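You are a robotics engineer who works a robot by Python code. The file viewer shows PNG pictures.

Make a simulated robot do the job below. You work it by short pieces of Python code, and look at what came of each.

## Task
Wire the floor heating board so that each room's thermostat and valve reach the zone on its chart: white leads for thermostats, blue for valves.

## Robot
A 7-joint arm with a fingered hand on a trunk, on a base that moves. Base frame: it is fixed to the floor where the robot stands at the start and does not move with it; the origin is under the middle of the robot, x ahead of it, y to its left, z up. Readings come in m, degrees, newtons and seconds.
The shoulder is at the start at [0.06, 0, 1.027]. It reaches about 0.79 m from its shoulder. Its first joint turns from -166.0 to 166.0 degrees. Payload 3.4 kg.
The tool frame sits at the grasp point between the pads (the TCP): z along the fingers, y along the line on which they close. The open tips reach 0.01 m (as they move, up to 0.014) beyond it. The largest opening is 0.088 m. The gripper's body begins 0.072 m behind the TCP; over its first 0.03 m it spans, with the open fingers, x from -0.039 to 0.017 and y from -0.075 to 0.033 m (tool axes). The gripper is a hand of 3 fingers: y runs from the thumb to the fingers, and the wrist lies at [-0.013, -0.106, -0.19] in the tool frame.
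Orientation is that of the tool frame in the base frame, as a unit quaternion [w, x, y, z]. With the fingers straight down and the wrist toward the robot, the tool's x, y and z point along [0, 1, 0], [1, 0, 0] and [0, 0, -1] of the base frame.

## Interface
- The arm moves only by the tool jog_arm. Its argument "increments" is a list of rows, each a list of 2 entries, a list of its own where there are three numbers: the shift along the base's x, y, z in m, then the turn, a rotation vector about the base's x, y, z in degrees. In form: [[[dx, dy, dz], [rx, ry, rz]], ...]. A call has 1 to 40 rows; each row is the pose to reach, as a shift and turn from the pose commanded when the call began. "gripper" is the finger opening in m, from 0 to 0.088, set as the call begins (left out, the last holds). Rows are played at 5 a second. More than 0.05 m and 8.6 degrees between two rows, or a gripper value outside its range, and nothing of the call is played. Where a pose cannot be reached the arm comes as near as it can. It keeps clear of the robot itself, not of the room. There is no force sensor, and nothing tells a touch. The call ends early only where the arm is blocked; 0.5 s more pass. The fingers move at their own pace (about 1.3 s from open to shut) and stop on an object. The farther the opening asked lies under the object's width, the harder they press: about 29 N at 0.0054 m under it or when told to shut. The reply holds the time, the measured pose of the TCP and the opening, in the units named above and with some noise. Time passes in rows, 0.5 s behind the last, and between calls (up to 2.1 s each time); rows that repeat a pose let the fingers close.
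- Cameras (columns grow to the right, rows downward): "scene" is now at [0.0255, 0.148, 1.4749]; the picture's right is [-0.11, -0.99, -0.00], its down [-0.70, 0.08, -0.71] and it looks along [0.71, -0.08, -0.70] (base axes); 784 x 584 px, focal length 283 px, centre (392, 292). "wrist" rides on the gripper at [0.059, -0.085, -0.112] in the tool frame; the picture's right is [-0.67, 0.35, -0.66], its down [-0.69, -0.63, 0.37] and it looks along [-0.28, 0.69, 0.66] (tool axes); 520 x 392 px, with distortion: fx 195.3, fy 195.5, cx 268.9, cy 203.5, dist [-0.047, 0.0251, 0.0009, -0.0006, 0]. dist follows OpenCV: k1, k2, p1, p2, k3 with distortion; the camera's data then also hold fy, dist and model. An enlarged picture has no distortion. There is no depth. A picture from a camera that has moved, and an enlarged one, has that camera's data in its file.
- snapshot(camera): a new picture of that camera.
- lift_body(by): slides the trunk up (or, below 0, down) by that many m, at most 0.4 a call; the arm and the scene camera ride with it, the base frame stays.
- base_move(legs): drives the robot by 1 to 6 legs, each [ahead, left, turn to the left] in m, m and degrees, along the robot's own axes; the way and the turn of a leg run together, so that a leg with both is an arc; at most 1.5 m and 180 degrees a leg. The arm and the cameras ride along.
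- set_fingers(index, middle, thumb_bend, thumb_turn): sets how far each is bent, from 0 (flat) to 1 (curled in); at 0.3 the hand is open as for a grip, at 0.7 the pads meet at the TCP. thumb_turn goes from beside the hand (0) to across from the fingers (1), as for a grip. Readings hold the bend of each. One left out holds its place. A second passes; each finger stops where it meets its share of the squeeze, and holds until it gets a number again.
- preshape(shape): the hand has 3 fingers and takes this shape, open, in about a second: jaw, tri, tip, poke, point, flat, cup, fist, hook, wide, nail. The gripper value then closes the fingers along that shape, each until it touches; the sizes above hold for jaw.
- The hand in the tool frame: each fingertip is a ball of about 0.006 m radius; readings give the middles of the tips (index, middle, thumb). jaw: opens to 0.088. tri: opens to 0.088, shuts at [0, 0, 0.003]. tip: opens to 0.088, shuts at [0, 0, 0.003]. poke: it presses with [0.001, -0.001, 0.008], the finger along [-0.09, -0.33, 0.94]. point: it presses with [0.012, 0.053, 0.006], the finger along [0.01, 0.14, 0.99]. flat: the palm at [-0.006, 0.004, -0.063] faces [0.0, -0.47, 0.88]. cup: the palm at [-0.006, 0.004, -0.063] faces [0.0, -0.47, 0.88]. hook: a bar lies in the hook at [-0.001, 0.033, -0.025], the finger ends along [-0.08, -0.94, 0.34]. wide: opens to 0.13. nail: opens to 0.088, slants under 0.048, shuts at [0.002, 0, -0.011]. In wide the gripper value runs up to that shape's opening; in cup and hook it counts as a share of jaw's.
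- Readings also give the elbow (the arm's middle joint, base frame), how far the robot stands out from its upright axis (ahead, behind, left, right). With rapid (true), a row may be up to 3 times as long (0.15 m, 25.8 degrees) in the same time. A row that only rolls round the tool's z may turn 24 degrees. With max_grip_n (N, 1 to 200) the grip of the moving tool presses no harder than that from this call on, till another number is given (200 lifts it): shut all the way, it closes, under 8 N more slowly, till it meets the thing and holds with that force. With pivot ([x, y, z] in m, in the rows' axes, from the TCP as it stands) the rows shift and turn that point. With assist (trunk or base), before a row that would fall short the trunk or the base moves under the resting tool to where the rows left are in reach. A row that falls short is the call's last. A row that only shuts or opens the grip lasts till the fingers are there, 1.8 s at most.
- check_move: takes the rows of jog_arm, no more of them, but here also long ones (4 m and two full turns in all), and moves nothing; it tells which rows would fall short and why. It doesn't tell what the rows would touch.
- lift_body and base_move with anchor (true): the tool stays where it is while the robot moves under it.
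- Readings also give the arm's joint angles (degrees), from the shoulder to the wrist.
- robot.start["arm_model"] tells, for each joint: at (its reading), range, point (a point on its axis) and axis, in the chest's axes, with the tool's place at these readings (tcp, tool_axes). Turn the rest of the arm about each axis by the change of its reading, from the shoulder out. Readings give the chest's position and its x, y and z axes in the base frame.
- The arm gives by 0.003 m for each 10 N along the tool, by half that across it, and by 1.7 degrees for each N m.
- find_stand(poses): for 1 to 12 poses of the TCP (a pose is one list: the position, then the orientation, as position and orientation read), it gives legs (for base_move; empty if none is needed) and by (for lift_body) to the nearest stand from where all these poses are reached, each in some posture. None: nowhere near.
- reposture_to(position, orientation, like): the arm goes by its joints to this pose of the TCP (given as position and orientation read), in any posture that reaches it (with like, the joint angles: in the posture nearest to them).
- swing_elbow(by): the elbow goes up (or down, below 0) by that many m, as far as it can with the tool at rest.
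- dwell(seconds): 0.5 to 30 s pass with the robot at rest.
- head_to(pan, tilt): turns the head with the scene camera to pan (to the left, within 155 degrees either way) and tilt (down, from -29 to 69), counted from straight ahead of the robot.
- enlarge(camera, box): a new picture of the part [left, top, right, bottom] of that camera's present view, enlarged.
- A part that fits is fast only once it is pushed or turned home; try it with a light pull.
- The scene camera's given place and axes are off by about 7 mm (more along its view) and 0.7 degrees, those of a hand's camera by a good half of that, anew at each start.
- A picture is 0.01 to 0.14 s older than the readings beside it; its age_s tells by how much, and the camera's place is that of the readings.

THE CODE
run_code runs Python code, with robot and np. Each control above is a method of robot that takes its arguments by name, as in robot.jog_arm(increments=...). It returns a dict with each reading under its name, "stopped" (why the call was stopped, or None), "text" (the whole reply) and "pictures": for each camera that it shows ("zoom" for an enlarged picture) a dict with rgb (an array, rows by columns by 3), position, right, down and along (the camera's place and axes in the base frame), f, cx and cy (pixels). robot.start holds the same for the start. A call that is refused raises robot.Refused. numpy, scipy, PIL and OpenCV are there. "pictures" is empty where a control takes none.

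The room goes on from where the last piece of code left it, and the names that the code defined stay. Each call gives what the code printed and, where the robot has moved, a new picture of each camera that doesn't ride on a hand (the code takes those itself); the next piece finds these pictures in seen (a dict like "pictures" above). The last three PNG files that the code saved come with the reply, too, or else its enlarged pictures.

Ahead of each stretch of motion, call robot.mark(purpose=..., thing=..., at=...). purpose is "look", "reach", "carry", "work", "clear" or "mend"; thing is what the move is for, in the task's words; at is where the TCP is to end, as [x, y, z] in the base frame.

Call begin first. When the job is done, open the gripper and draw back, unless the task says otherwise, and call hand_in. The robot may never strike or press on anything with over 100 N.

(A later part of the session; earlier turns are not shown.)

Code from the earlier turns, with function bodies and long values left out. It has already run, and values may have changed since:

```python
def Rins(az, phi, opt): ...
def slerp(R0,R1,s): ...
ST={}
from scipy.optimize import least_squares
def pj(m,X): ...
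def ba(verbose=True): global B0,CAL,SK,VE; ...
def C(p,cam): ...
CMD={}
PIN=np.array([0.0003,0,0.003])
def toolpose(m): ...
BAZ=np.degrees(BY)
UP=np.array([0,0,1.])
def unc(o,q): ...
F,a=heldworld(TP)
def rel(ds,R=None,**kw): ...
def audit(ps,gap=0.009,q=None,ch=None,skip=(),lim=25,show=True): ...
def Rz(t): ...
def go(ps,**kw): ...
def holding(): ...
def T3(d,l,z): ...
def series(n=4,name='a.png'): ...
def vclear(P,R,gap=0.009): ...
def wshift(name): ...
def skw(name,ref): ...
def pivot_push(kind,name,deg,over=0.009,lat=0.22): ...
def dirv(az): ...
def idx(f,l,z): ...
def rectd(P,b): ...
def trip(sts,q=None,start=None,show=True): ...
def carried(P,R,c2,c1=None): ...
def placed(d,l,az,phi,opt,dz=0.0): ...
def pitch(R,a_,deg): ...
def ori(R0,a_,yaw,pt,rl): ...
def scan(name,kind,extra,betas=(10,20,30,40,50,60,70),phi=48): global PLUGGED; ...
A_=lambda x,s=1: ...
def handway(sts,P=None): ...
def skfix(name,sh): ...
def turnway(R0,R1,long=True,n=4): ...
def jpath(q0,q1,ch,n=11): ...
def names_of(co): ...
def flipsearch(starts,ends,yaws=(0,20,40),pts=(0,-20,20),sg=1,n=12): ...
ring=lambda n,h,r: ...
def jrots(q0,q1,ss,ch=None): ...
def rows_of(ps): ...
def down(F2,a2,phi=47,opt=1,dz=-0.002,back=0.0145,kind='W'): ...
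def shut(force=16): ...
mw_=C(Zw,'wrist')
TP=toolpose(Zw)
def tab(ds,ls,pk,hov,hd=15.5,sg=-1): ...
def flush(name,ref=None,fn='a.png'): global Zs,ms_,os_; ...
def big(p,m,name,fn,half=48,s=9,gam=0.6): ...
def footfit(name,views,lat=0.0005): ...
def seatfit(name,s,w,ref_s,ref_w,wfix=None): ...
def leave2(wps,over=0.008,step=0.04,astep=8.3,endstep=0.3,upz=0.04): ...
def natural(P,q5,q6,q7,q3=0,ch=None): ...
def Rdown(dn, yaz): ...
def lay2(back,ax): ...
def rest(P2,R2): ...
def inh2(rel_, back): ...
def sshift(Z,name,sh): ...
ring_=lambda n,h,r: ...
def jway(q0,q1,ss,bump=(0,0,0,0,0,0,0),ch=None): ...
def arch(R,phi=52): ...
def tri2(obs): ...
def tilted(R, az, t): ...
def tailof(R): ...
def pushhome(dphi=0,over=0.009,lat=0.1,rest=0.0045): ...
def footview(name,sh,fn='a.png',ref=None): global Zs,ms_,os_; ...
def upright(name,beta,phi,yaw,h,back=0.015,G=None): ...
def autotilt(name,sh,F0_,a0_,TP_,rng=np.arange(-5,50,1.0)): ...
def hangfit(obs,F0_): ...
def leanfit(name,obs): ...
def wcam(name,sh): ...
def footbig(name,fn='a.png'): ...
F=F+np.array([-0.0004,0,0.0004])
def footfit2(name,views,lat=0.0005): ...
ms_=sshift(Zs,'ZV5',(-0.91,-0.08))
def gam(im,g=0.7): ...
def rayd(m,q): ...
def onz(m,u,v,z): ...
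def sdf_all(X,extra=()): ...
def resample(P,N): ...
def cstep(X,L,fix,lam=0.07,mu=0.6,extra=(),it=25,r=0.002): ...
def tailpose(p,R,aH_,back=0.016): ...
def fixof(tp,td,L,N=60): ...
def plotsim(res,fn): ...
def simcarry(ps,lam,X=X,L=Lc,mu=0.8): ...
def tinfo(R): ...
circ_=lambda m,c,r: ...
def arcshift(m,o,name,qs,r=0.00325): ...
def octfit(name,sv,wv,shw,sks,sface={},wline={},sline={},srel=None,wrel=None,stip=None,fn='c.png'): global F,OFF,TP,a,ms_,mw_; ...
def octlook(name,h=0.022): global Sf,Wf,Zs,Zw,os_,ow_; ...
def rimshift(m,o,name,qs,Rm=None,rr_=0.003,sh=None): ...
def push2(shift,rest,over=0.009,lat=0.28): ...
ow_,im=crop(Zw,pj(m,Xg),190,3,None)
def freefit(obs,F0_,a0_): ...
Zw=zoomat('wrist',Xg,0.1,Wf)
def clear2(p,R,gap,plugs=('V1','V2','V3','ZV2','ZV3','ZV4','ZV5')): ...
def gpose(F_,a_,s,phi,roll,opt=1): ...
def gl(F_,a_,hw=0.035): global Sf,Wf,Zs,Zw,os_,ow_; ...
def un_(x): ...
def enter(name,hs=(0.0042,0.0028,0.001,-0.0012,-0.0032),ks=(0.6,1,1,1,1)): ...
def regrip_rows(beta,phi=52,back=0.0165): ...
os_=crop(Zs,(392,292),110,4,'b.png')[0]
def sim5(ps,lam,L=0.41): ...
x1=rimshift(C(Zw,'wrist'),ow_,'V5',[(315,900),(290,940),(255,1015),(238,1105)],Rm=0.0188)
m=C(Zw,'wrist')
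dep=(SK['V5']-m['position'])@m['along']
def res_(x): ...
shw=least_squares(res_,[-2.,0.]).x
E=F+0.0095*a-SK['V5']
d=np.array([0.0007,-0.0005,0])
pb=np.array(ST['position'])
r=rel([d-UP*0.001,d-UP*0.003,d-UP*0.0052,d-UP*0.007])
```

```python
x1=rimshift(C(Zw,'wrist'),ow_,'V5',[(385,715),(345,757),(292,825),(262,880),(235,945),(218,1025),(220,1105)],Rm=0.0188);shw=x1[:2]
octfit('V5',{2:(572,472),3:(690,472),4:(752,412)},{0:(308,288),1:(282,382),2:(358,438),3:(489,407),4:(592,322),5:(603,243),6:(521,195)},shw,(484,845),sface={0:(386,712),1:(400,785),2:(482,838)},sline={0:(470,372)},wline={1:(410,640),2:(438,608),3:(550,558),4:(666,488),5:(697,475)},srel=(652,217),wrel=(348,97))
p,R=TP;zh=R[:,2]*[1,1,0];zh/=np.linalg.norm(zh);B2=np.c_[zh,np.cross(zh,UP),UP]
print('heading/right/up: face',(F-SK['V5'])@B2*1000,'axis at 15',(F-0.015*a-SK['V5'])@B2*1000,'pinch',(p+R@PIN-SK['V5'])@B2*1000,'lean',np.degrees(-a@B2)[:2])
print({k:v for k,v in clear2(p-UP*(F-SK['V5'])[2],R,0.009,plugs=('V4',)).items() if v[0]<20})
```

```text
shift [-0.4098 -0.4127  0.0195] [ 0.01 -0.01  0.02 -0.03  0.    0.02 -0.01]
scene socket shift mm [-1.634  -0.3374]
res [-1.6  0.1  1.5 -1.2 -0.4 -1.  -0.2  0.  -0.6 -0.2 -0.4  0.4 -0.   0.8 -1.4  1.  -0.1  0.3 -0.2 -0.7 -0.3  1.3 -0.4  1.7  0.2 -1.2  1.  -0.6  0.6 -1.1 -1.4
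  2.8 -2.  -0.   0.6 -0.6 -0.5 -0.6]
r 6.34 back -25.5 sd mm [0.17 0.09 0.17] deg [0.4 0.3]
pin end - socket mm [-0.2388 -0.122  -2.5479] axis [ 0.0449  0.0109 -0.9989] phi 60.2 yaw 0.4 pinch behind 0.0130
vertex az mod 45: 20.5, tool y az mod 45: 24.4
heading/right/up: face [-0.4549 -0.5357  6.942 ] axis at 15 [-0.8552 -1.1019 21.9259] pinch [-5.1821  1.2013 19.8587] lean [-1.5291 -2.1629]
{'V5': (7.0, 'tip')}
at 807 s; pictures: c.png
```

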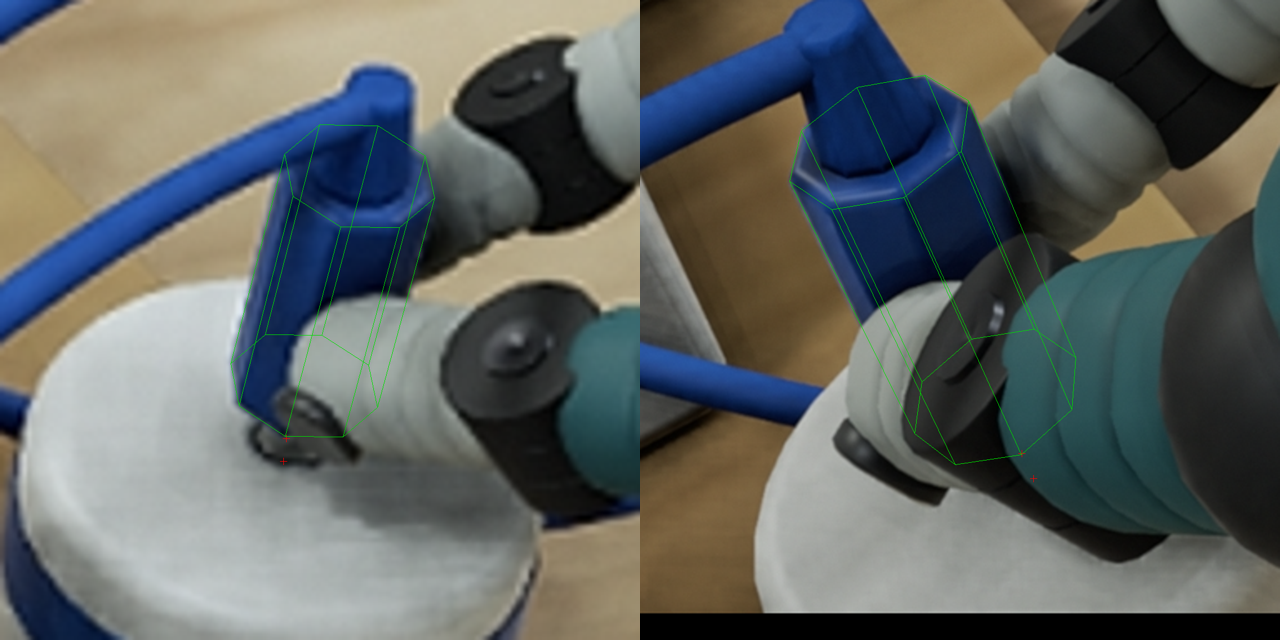

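```python
pb=np.array(ST['position'])
r=rel([B2@np.array(v)*1e-3 for v in((0.3,0.6,-0.3),(0.6,0.8,-2.2),(0.9,0.8,-4.9),(1.2,0.8,-7.5),(1.4,0.8,-10),(1.5,0.8,-11.5))],gripper=0.0,max_grip_n=23)
print('moved',(np.array(r['position'])-pb)@B2*1000);holding();octlook('V5',0.016)
```

```text
t 808.9 rows 6 stop None pos [ 0.7859 -0.5251  0.948 ] err mm [-0.3 -3.4  2.2] deg 0.1 gap 0.0041 q [83.1, 60.0, 46.1, 95.0, 67.9, 29.1, -65.5]
moved [ -1.3928   0.0141 -11.9   ]
tips apart 0.0096 [0.001  0.0028 0.0017] [ 0.0006 -0.0068  0.0025]
at 809 s; pictures: scene, a.png, b.png
```

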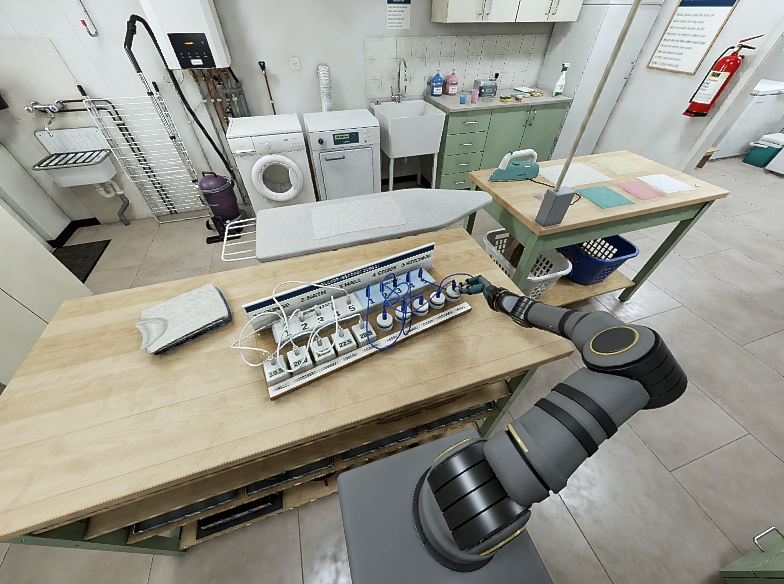

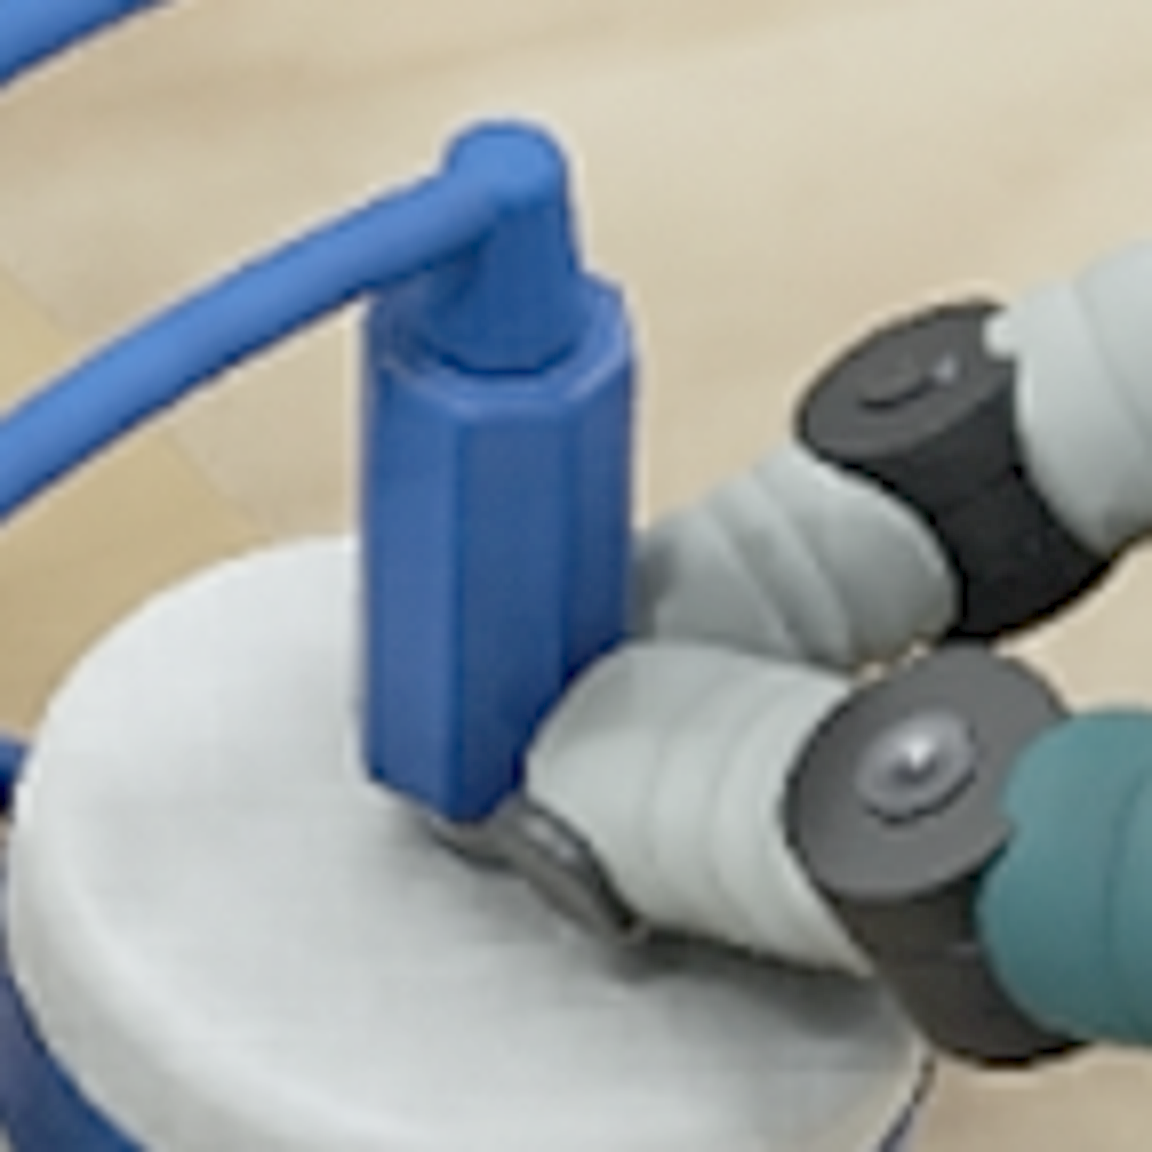

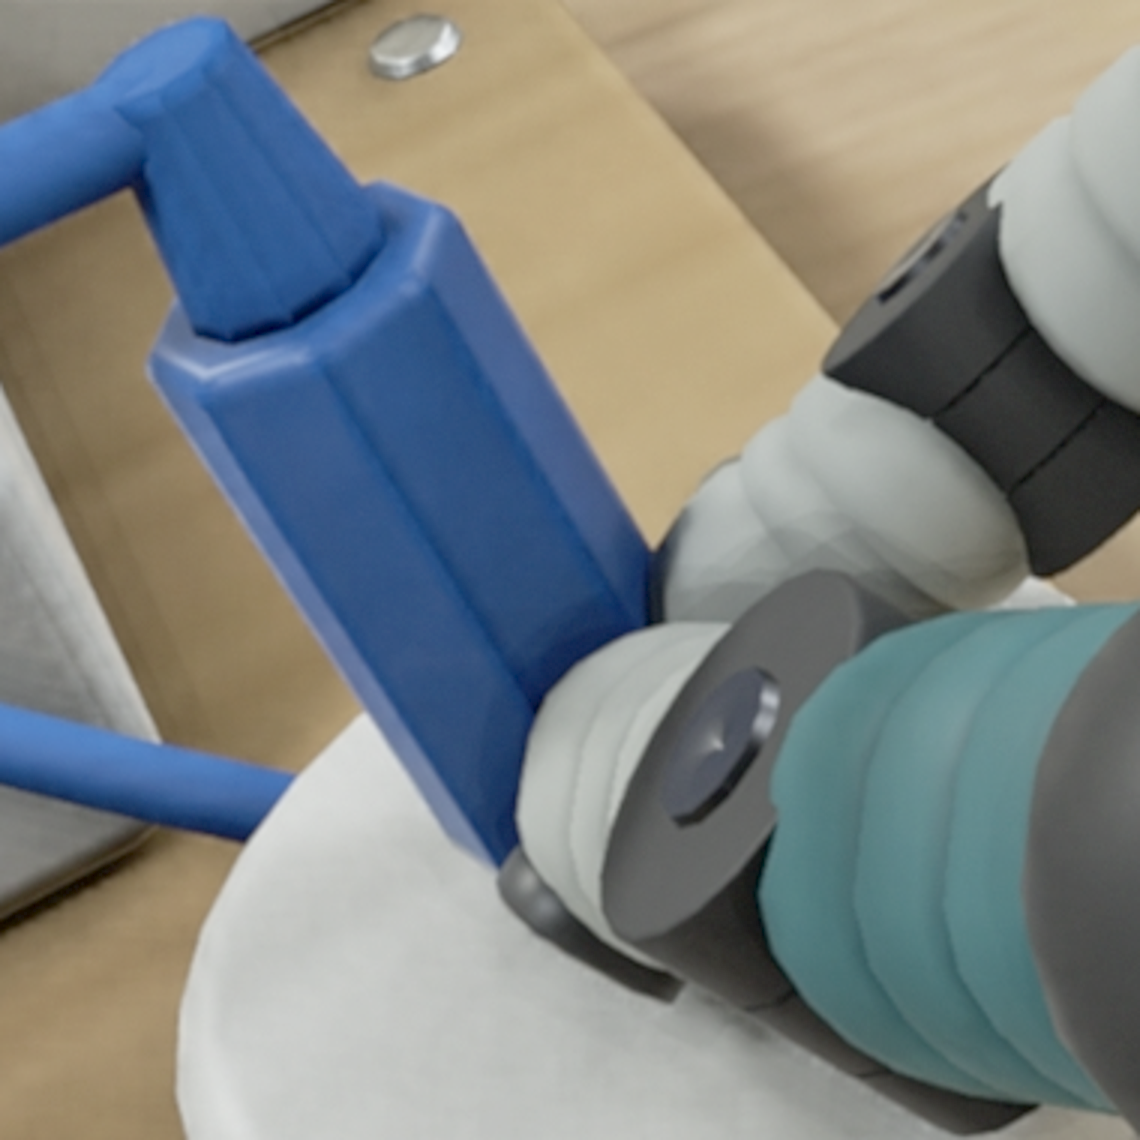

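```python
x1=rimshift(C(Zw,'wrist'),ow_,'V5',[(360,713),(297,775),(247,840),(215,900),(190,965),(177,1045),(180,1120),(1030,577),(1075,602)],Rm=0.0188);shw=x1[:2]
octfit('V5',{2:(462,425),3:(575,418),4:(634,352)},{0:(178,300),1:(148,368),2:(205,405),3:(322,372),4:(430,288),5:(455,213),6:(380,181)},shw,(-1.5,-0.42,0),sface={1:(367,778),2:(452,822)},wface={1:(450,840),2:(500,868)},wline={3:(535,707),4:(630,628),5:(655,555)},srel=(507,163),wrel=(165,65))
p,R=TP
print('heading/right/up: face',(F-SK['V5'])@B2*1000,'axis at 16',(F-0.016*a-SK['V5'])@B2*1000,'pinch',(p+R@PIN-SK['V5'])@B2*1000,'lean',np.degrees(-a@B2)[:2])
print('cmd - actual',(CMD['p']-toolpose(Zw)[0])@B2*1000,(CMD['p']-np.array(ST['position']))@B2*1000,'OFF',OFF@B2*1000)
```

```text
shift [-1.7683  0.1082  0.0195] [-0.01  0.    0.02 -0.04 -0.02 -0.02  0.09 -0.02  0.07]
res [-1.1  1.7  0.8 -0.4  0.  -0.5  0.9  1.  -1.  -2.2 -1.  -1.9 -0.4 -1.2 -0.6  1.3  0.1  0.2  0.5 -0.5 -0.6 -0.4 -0.9 -0.9  1.9  0.4 -0.6 -0.5  3.4  3.8  0.5
 -0.1  0.8  0.5 -1.  -1.5 -1.1]
r 6.39 back -25.0 sd mm [0.17 0.09 0.15] deg [0.4 0.2]
pin end - socket mm [ 0.3478  0.056  -3.8993] axis [-0.0251 -0.1157 -0.993 ] phi 68.6 yaw -0.9 pinch behind 0.0022
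vertex az mod 45: 20.0, tool y az mod 45: 24.2
heading/right/up: face [1.2901 0.119  5.5339] axis at 16 [ 3.1592 -0.1906 21.4213] pinch [-7.1853  1.9034  8.8054] lean [ 6.6936 -1.1084]
cmd - actual [ 3.0933 -1.3208 -1.6974] [ 3.2485 -0.9998 -2.1604] OFF [-1.579   0.7047 -0.3855]
at 809 s; pictures: c.png
```

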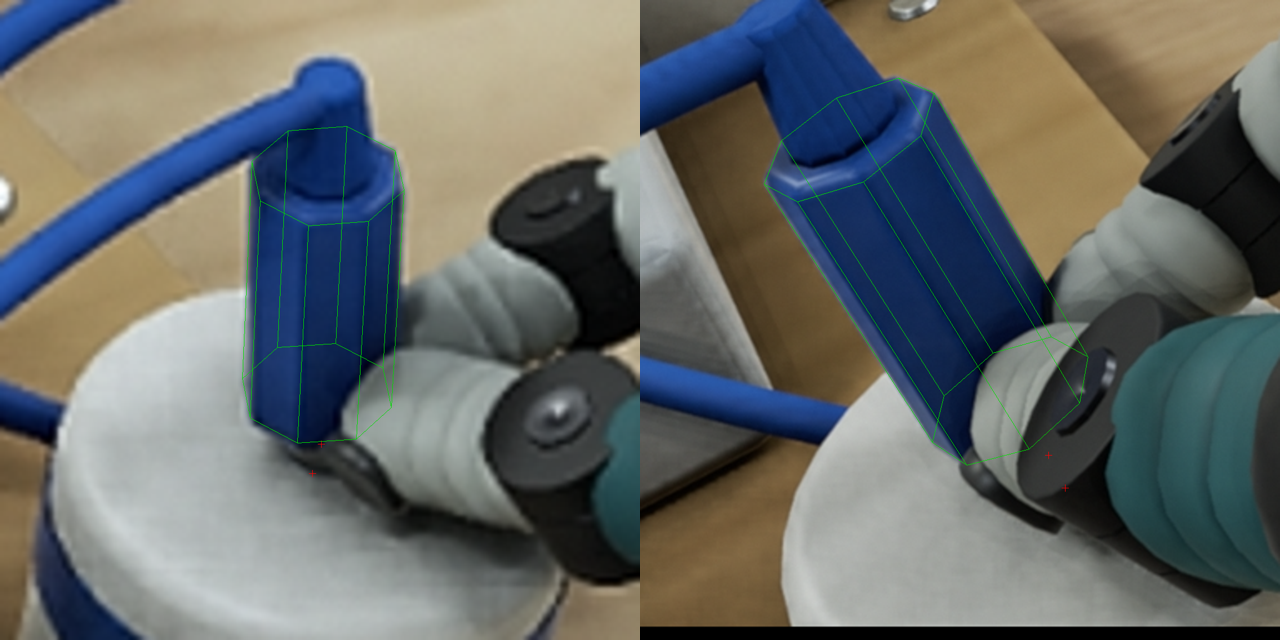

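```python
Ri=Rins(BAZ+61.5,54,1);p0,R0=CMD['p'].copy(),CMD['R'].copy();G0=p0+R0@PIN
corr_=-np.array([-0.0006,-0.0012,0])-np.array([0.0018,-0.0005,0.0008])   # world -> commanded, from the free-air readings just before
Gt=F-0.016*a+corr_-zh*0.0005;G1=G0+B2@np.array([-0.003,0.0008,0.0018])
Gs=[G1,G1+UP*0.001]+[G1+(Gt-G1)*np.array([u,u,v]) for u,v in((0.1,0.4),(0.4,0.8),(0.75,1),(1,1))]
ps=[(G_-slerp(R0,Ri,u)@PIN,slerp(R0,Ri,u)) for G_,u in zip(Gs,(0,0.1,0.38,0.68,0.92,1))]
Q=audit(ps,gap=0.021);print((Gt-G0)@B2*1000)
robot.mark(purpose='mend',thing='half-inserted blue plug in the HALL valve, regrip on its body',at=[float(v) for v in ps[-1][0]])
go(ps,gripper=0.021);octlook('V5',0.018);print(ST['fingertips'])
zh2=Ri[:,2]*[1,1,0];zh2/=np.linalg.norm(zh2);B2=np.c_[zh2,np.cross(zh2,UP),UP]
```

```text
rows 6 end q [ 68.  57.  33.  78.  48.  49. -47.] err 0.0000 margin 51 max dq 7 min|q6| 29 {'valves': (3.4, 'tip', 0)}
[ 6.3121 -1.8128 13.1314]
t 810.7 rows 6 stop None pos [ 0.7891 -0.5153  0.9602] err mm [ 1.4 -0.1  0.9] deg 0.3 gap 0.021 q [68.4, 57.2, 33.0, 77.3, 47.0, 48.8, -46.3]
[[-0.0001, 0.0157, 0.0028], [-0.0083, -0.0037, -0.0399], [0.0001, -0.0173, 0.0028]]
at 811 s; pictures: scene, a.png, b.png
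```

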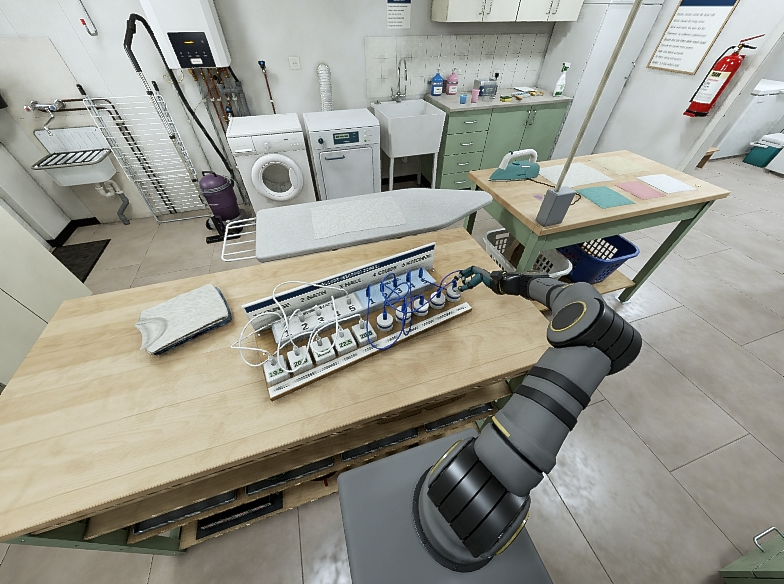

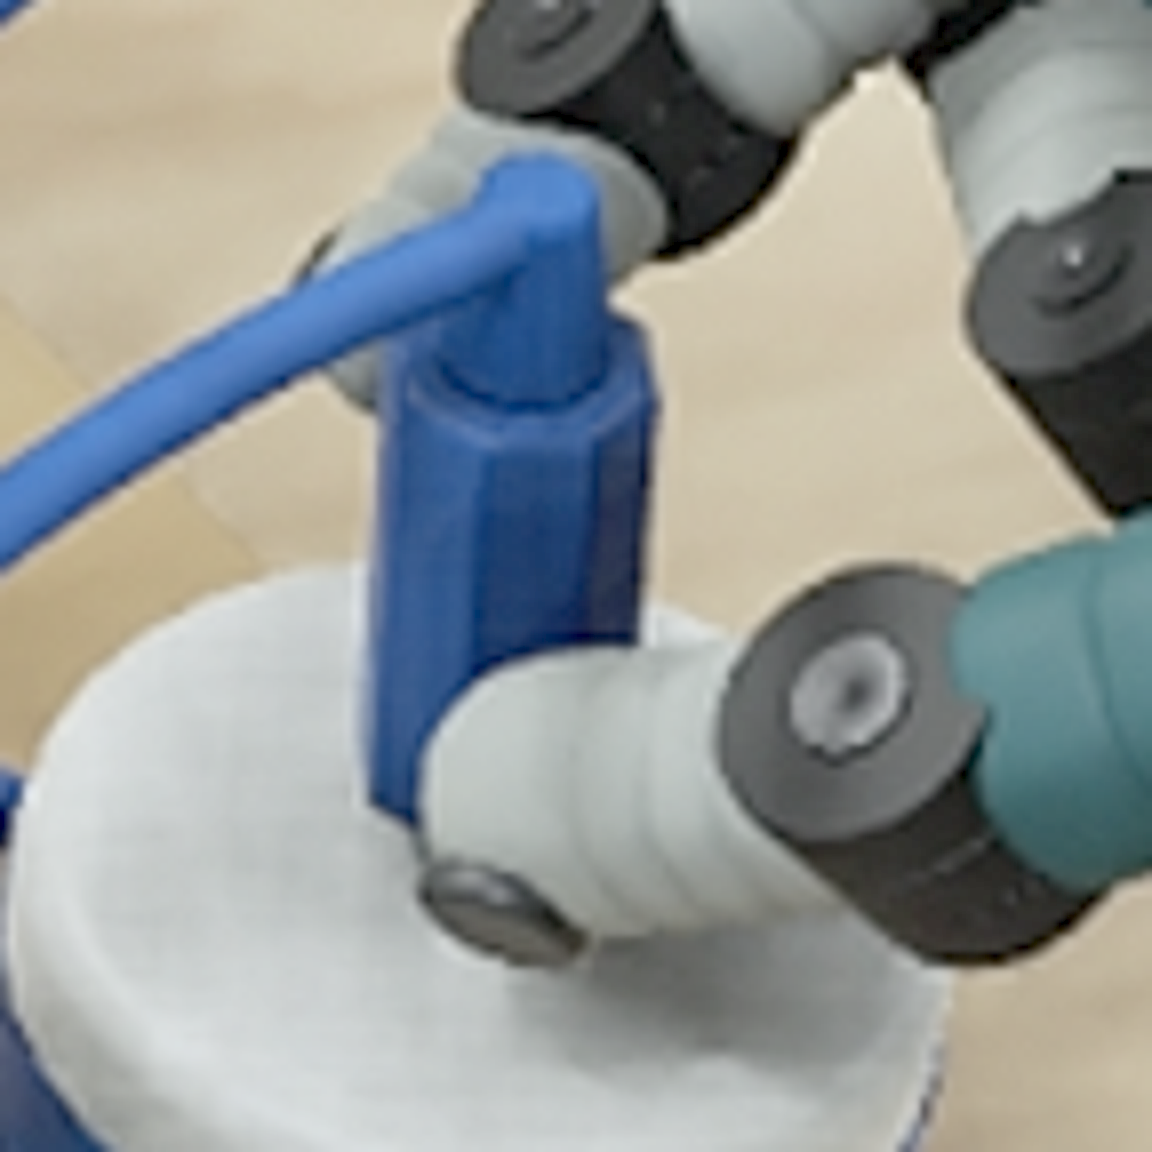

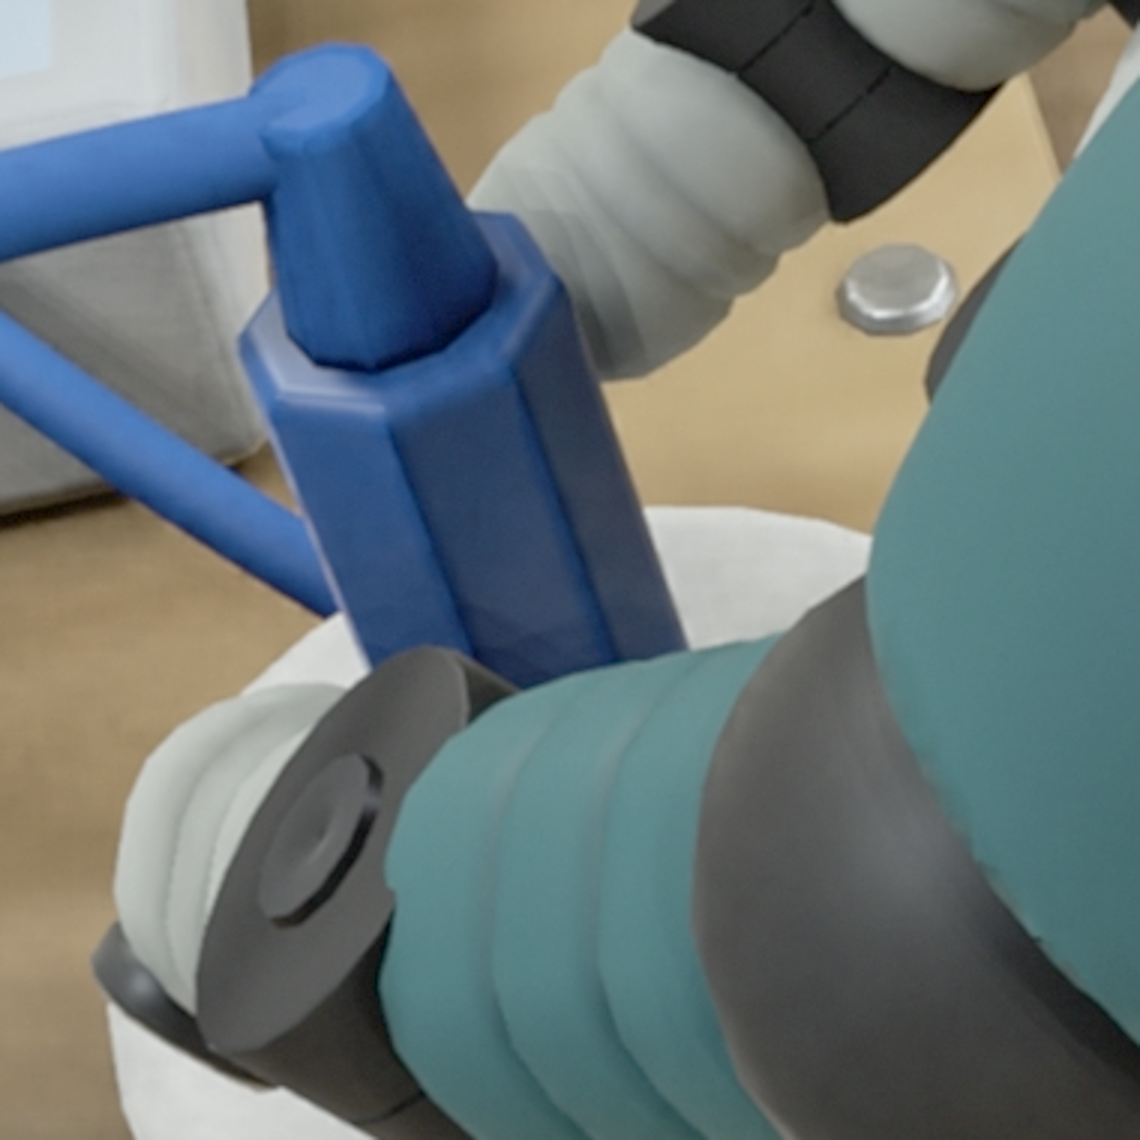

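```python
x1=rimshift(C(Zw,'wrist'),ow_,'V5',[(647,508),(725,506),(815,517),(870,536),(338,613),(315,628),(245,688),(108,1015),(122,1110)],Rm=0.0188);shw=x1[:2]
octfit('V5',{2:(484,455),3:(598,452),4:(660,398),5:(645,325)},{1:(238,340),2:(272,415),3:(388,428),4:(514,374),5:(566,290),6:(518,214)},shw,(-1.5,-0.42,0),sface={1:(370,803)},sline={2:(472,660),3:(586,640)},wline={3:(474,655),4:(617,660),5:(690,648)},srel=(540,192),wrel=(322,97))
p,R=TP;ft=np.array(ST['fingertips'])
print('heading/right/up: face',(F-SK['V5'])@B2*1000,'axis at 16',(F-0.016*a-SK['V5'])@B2*1000,'pinch',(p+R@PIN-SK['V5'])@B2*1000,'lean',np.degrees(-a@B2)[:2])
for k in(0,2): print((p+R@ft[k]-SK['V5'])@B2*1000,(pj(ms_,p+R@ft[k])-os_[:2])*os_[2],(pj(mw_,p+R@ft[k])-ow_[:2])*ow_[2])
```

```text
shift [-1.7175  0.0448  0.0195] [-0.05  0.06  0.19  0.08 -0.12 -0.08 -0.06  0.07  0.21]
res [-0.8  0.1  0.6 -0.6 -0.2 -0.8  0.6 -0.8  0.8 -0.5  0.2  0.4 -0.5  1.1  0.2  0.6  0.1  0.7 -0.4  0.   0.1 -1.5  1.2  0.4 -0.4  0.9 -0.4  0.3  1.5  0.1 -0.1
 -0.5 -0.1]
r 6.42 back -25.5 sd mm [0.17 0.13 0.19] deg [0.5 0.3]
pin end - socket mm [ 0.0907 -0.2266 -4.2586] axis [-0.0295 -0.0924 -0.9953] phi 59.4 yaw -1.3 pinch behind 0.0152
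vertex az mod 45: 18.5, tool y az mod 45: 42.8
heading/right/up: face [0.6663 0.3436 5.1966] axis at 16 [ 2.1635  0.754  21.1211] pinch [ 2.4116 -0.3004 20.3539] lean [5.3614 1.4697]
[ 2.057  15.4    20.1086] [465.6049 313.8143] [611.7779 256.1684]
[  2.0859 -17.5997  20.352 ] [572.9709 803.0966] [275.8507 883.8754]
at 811 s; pictures: c.png
```

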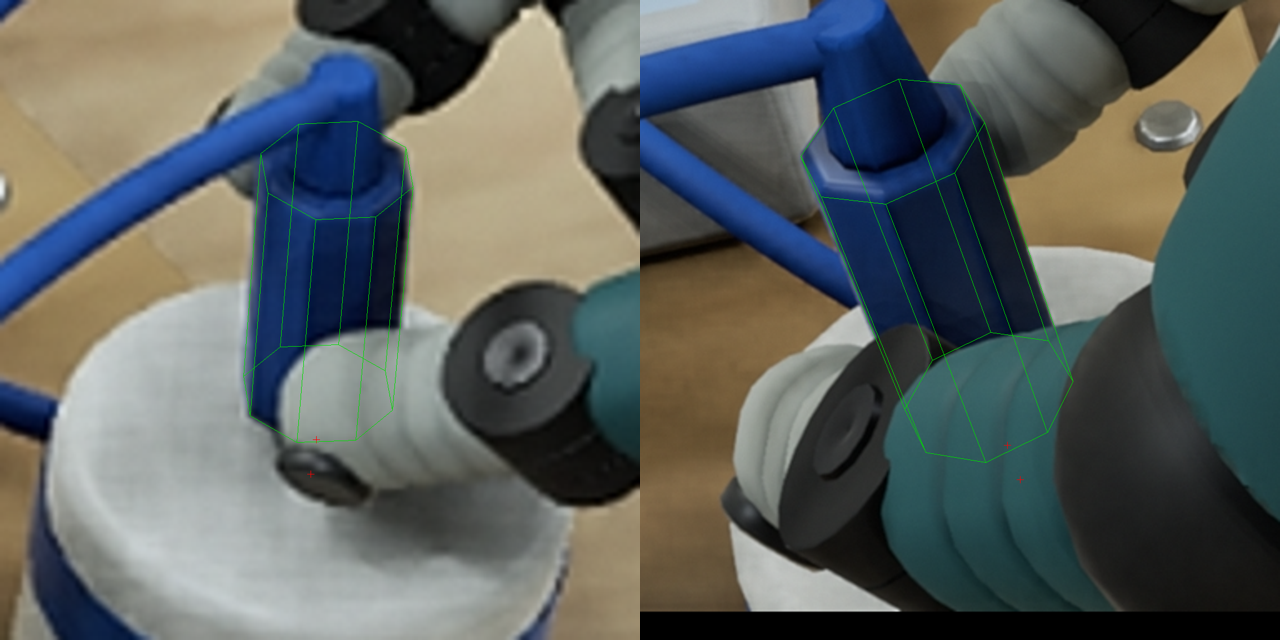

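```python
d=B2@np.array([-0.0013,0.0005,0.0005])
rel([d,d,d],gripper=0.0,max_grip_n=13);holding();octlook('V5',0.018)
```

```text
t 811.8 rows 3 stop None pos [ 0.7893 -0.5156  0.9591] err mm [ 1.1  0.9 -0.7] deg 0.2 gap 0.0067 q [68.3, 57.3, 32.9, 76.9, 46.9, 49.0, -46.2]
tips apart 0.0199 [0.0011 0.0083 0.0033] [-0.0004 -0.0116  0.0015]
at 812 s; pictures: scene, a.png, b.png
```

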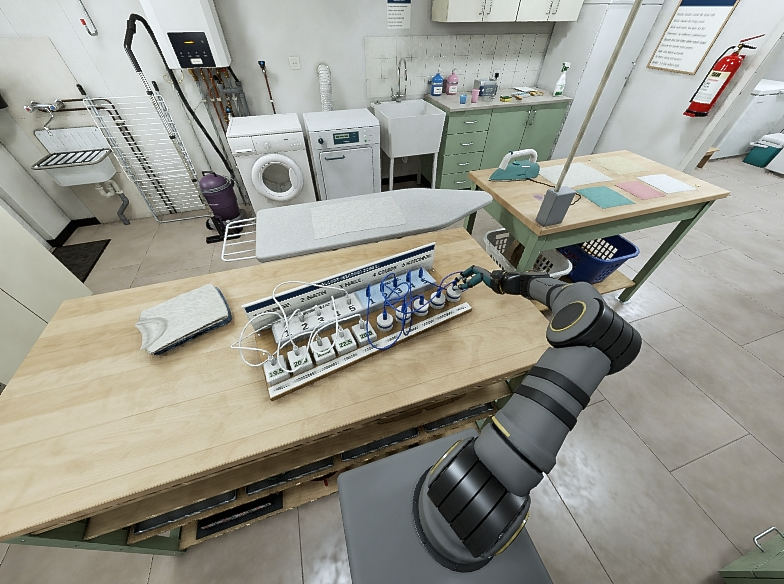

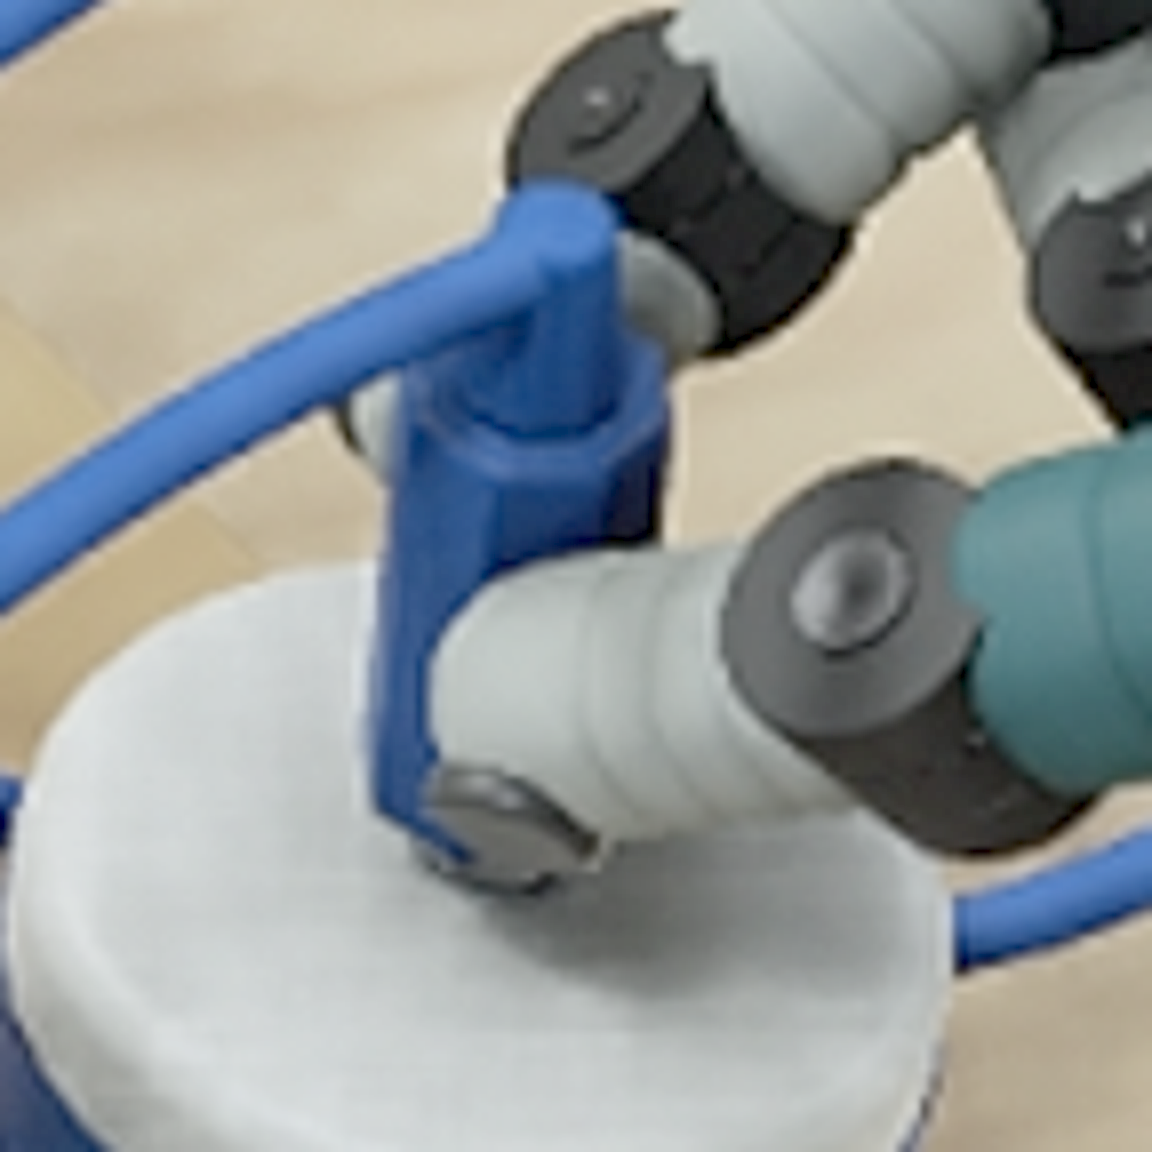

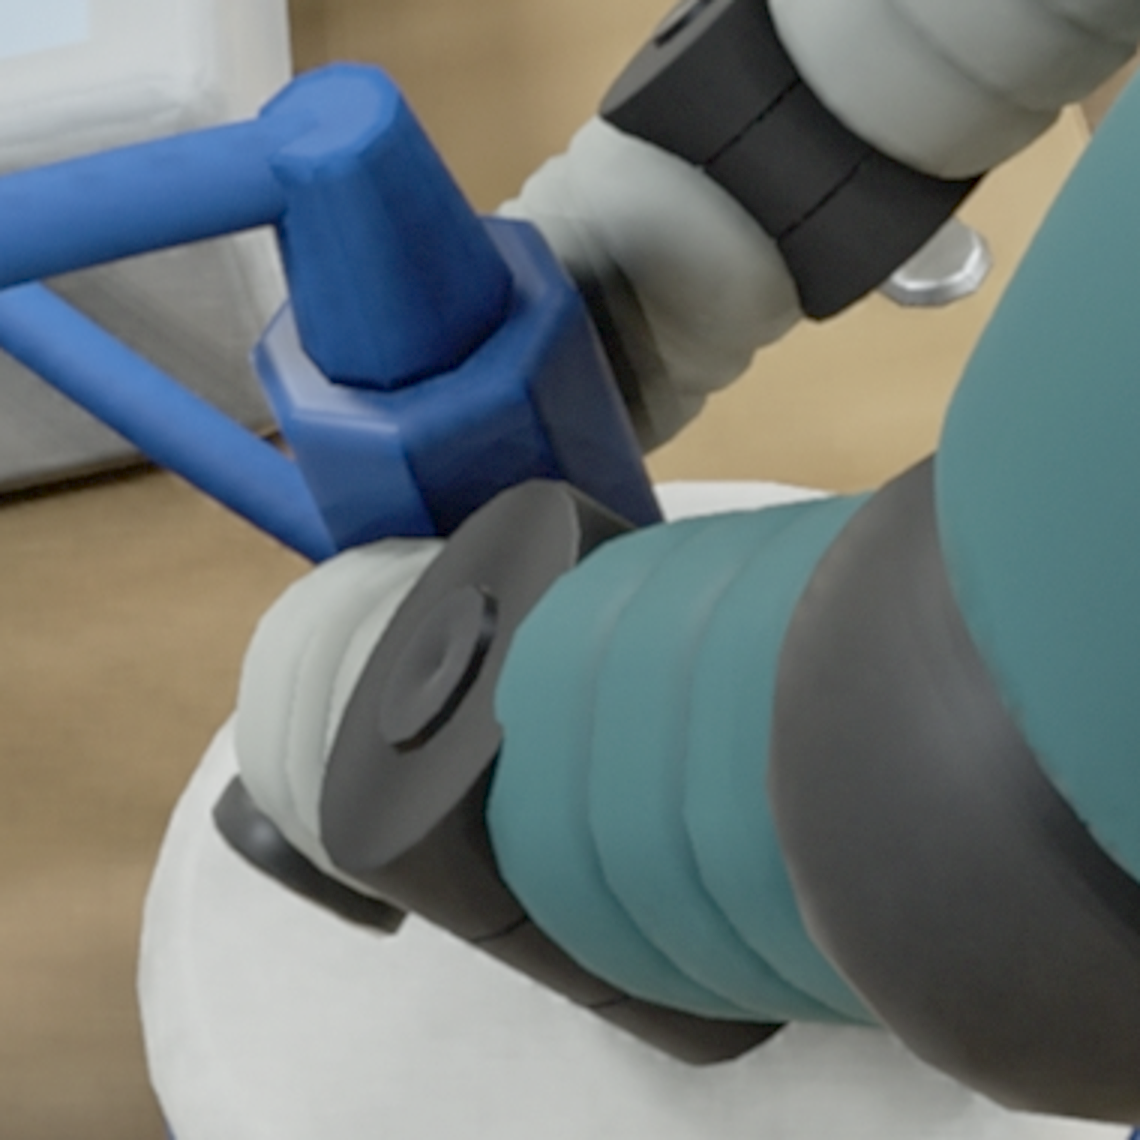

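```python
x1=rimshift(C(Zw,'wrist'),ow_,'V5',[(658,482),(755,481),(830,492),(232,715),(190,780),(155,865),(137,970),(150,1075)],Rm=0.0188);shw=x1[:2]
octfit('V5',{2:(497,487),3:(612,483),4:(672,425),5:(662,350)},{1:(251,355),2:(286,432),3:(402,447),4:(528,388),5:(581,298),6:(533,222)},shw,(-1.5,-0.42,0),sface={1:(375,808),2:(465,860)},wline={3:(437,535),4:(560,480),5:(664,522)},srel=(558,222),wrel=(334,115))
p,R=TP;ax=(F-0.015*a-SK['V5'])@B2*1000;lean=np.degrees(-a@B2)[:2];fh=(F-SK['V5'])[2]
print('heading/right/up: face',(F-SK['V5'])@B2*1000,'axis at 15',ax,'pinch',(p+R@PIN-SK['V5'])@B2*1000,'lean',lean)
```

```text
shift [-0.6952 -0.7287  0.0195] [ 0.04  0.03  0.   -0.05 -0.04 -0.02  0.05  0.05]
res [-1.3  0.4  0.5 -1.9 -0.6 -1.8  0.5 -1.3  0.1 -1.2  0.3  0.6 -1.4  0.2 -0.4  0.5  0.   0.8 -0.1  1.  -0.6  1.  -0.2 -0.3  0.9  0.2 -0.2 -0.1 -0.4 -0.1 -0.6
 -1.1  0. ]
r 6.37 back -25.4 sd mm [0.2  0.14 0.19] deg [0.5 0.3]
pin end - socket mm [-0.4109 -0.2744 -3.9857] axis [ 0.0095 -0.0868 -0.9962] phi 59.0 yaw 0.8 pinch behind 0.0151
vertex az mod 45: 18.2, tool y az mod 45: 42.8
heading/right/up: face [ 0.5294 -0.5236  5.478 ] axis at 15 [ 1.8247 -0.7198 20.4207] pinch [ 1.9874  1.1719 20.5236] lean [ 4.9477 -0.7494]
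at 812 s; pictures: c.png
```

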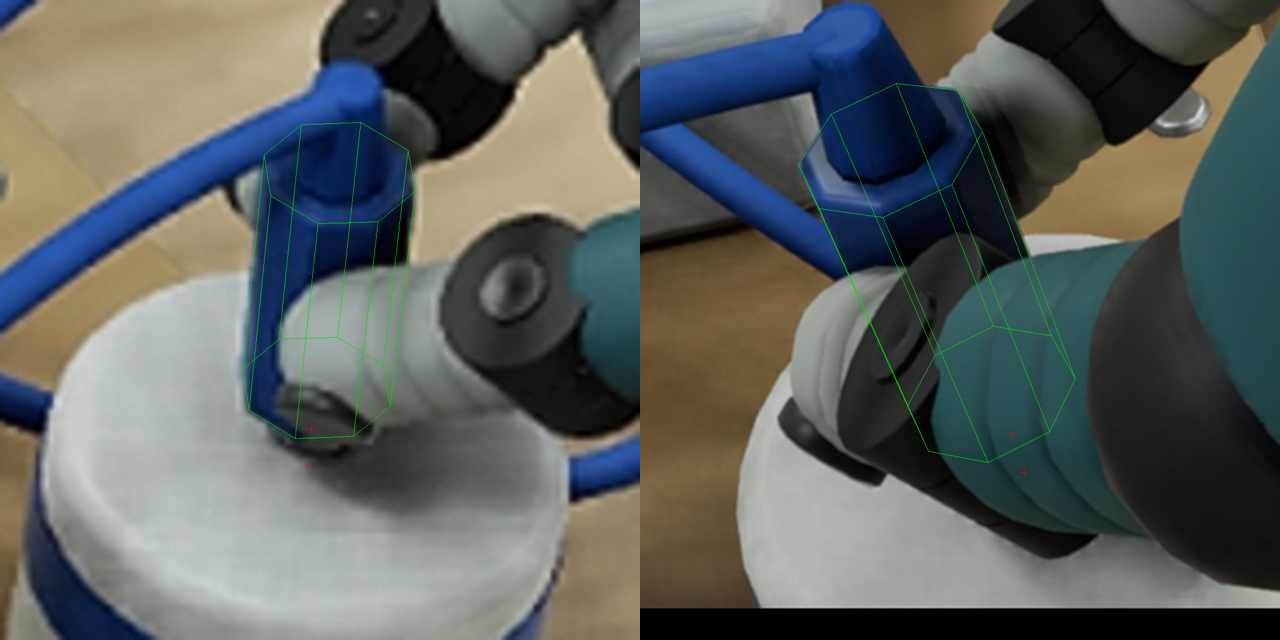

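```python
robot.mark(purpose='work',thing='blue lead plug into the HALL valve socket',at=[float(v) for v in CMD['p']-UP*0.0053])
s=B2@np.array([-0.0025,0.0003,0]);push2(s[:2],0.0053,over=0.008,lat=0.18);octlook('V5',0.016)
```

```text
t 813.7 rows 8 stop None pos [ 0.7904 -0.5183  0.953 ] err mm [ 2.  -0.7  6.5] deg 0.2 gap 0.0038 q [68.3, 58.9, 32.8, 76.0, 47.0, 49.0, -47.2]
pushed: moved [ 1.1 -2.7 -6.1]
tips apart 0.0176 [0.0007 0.0069 0.003 ] [ 0.0011 -0.0107  0.0019]
at 814 s; pictures: scene, a.png, b.png
```

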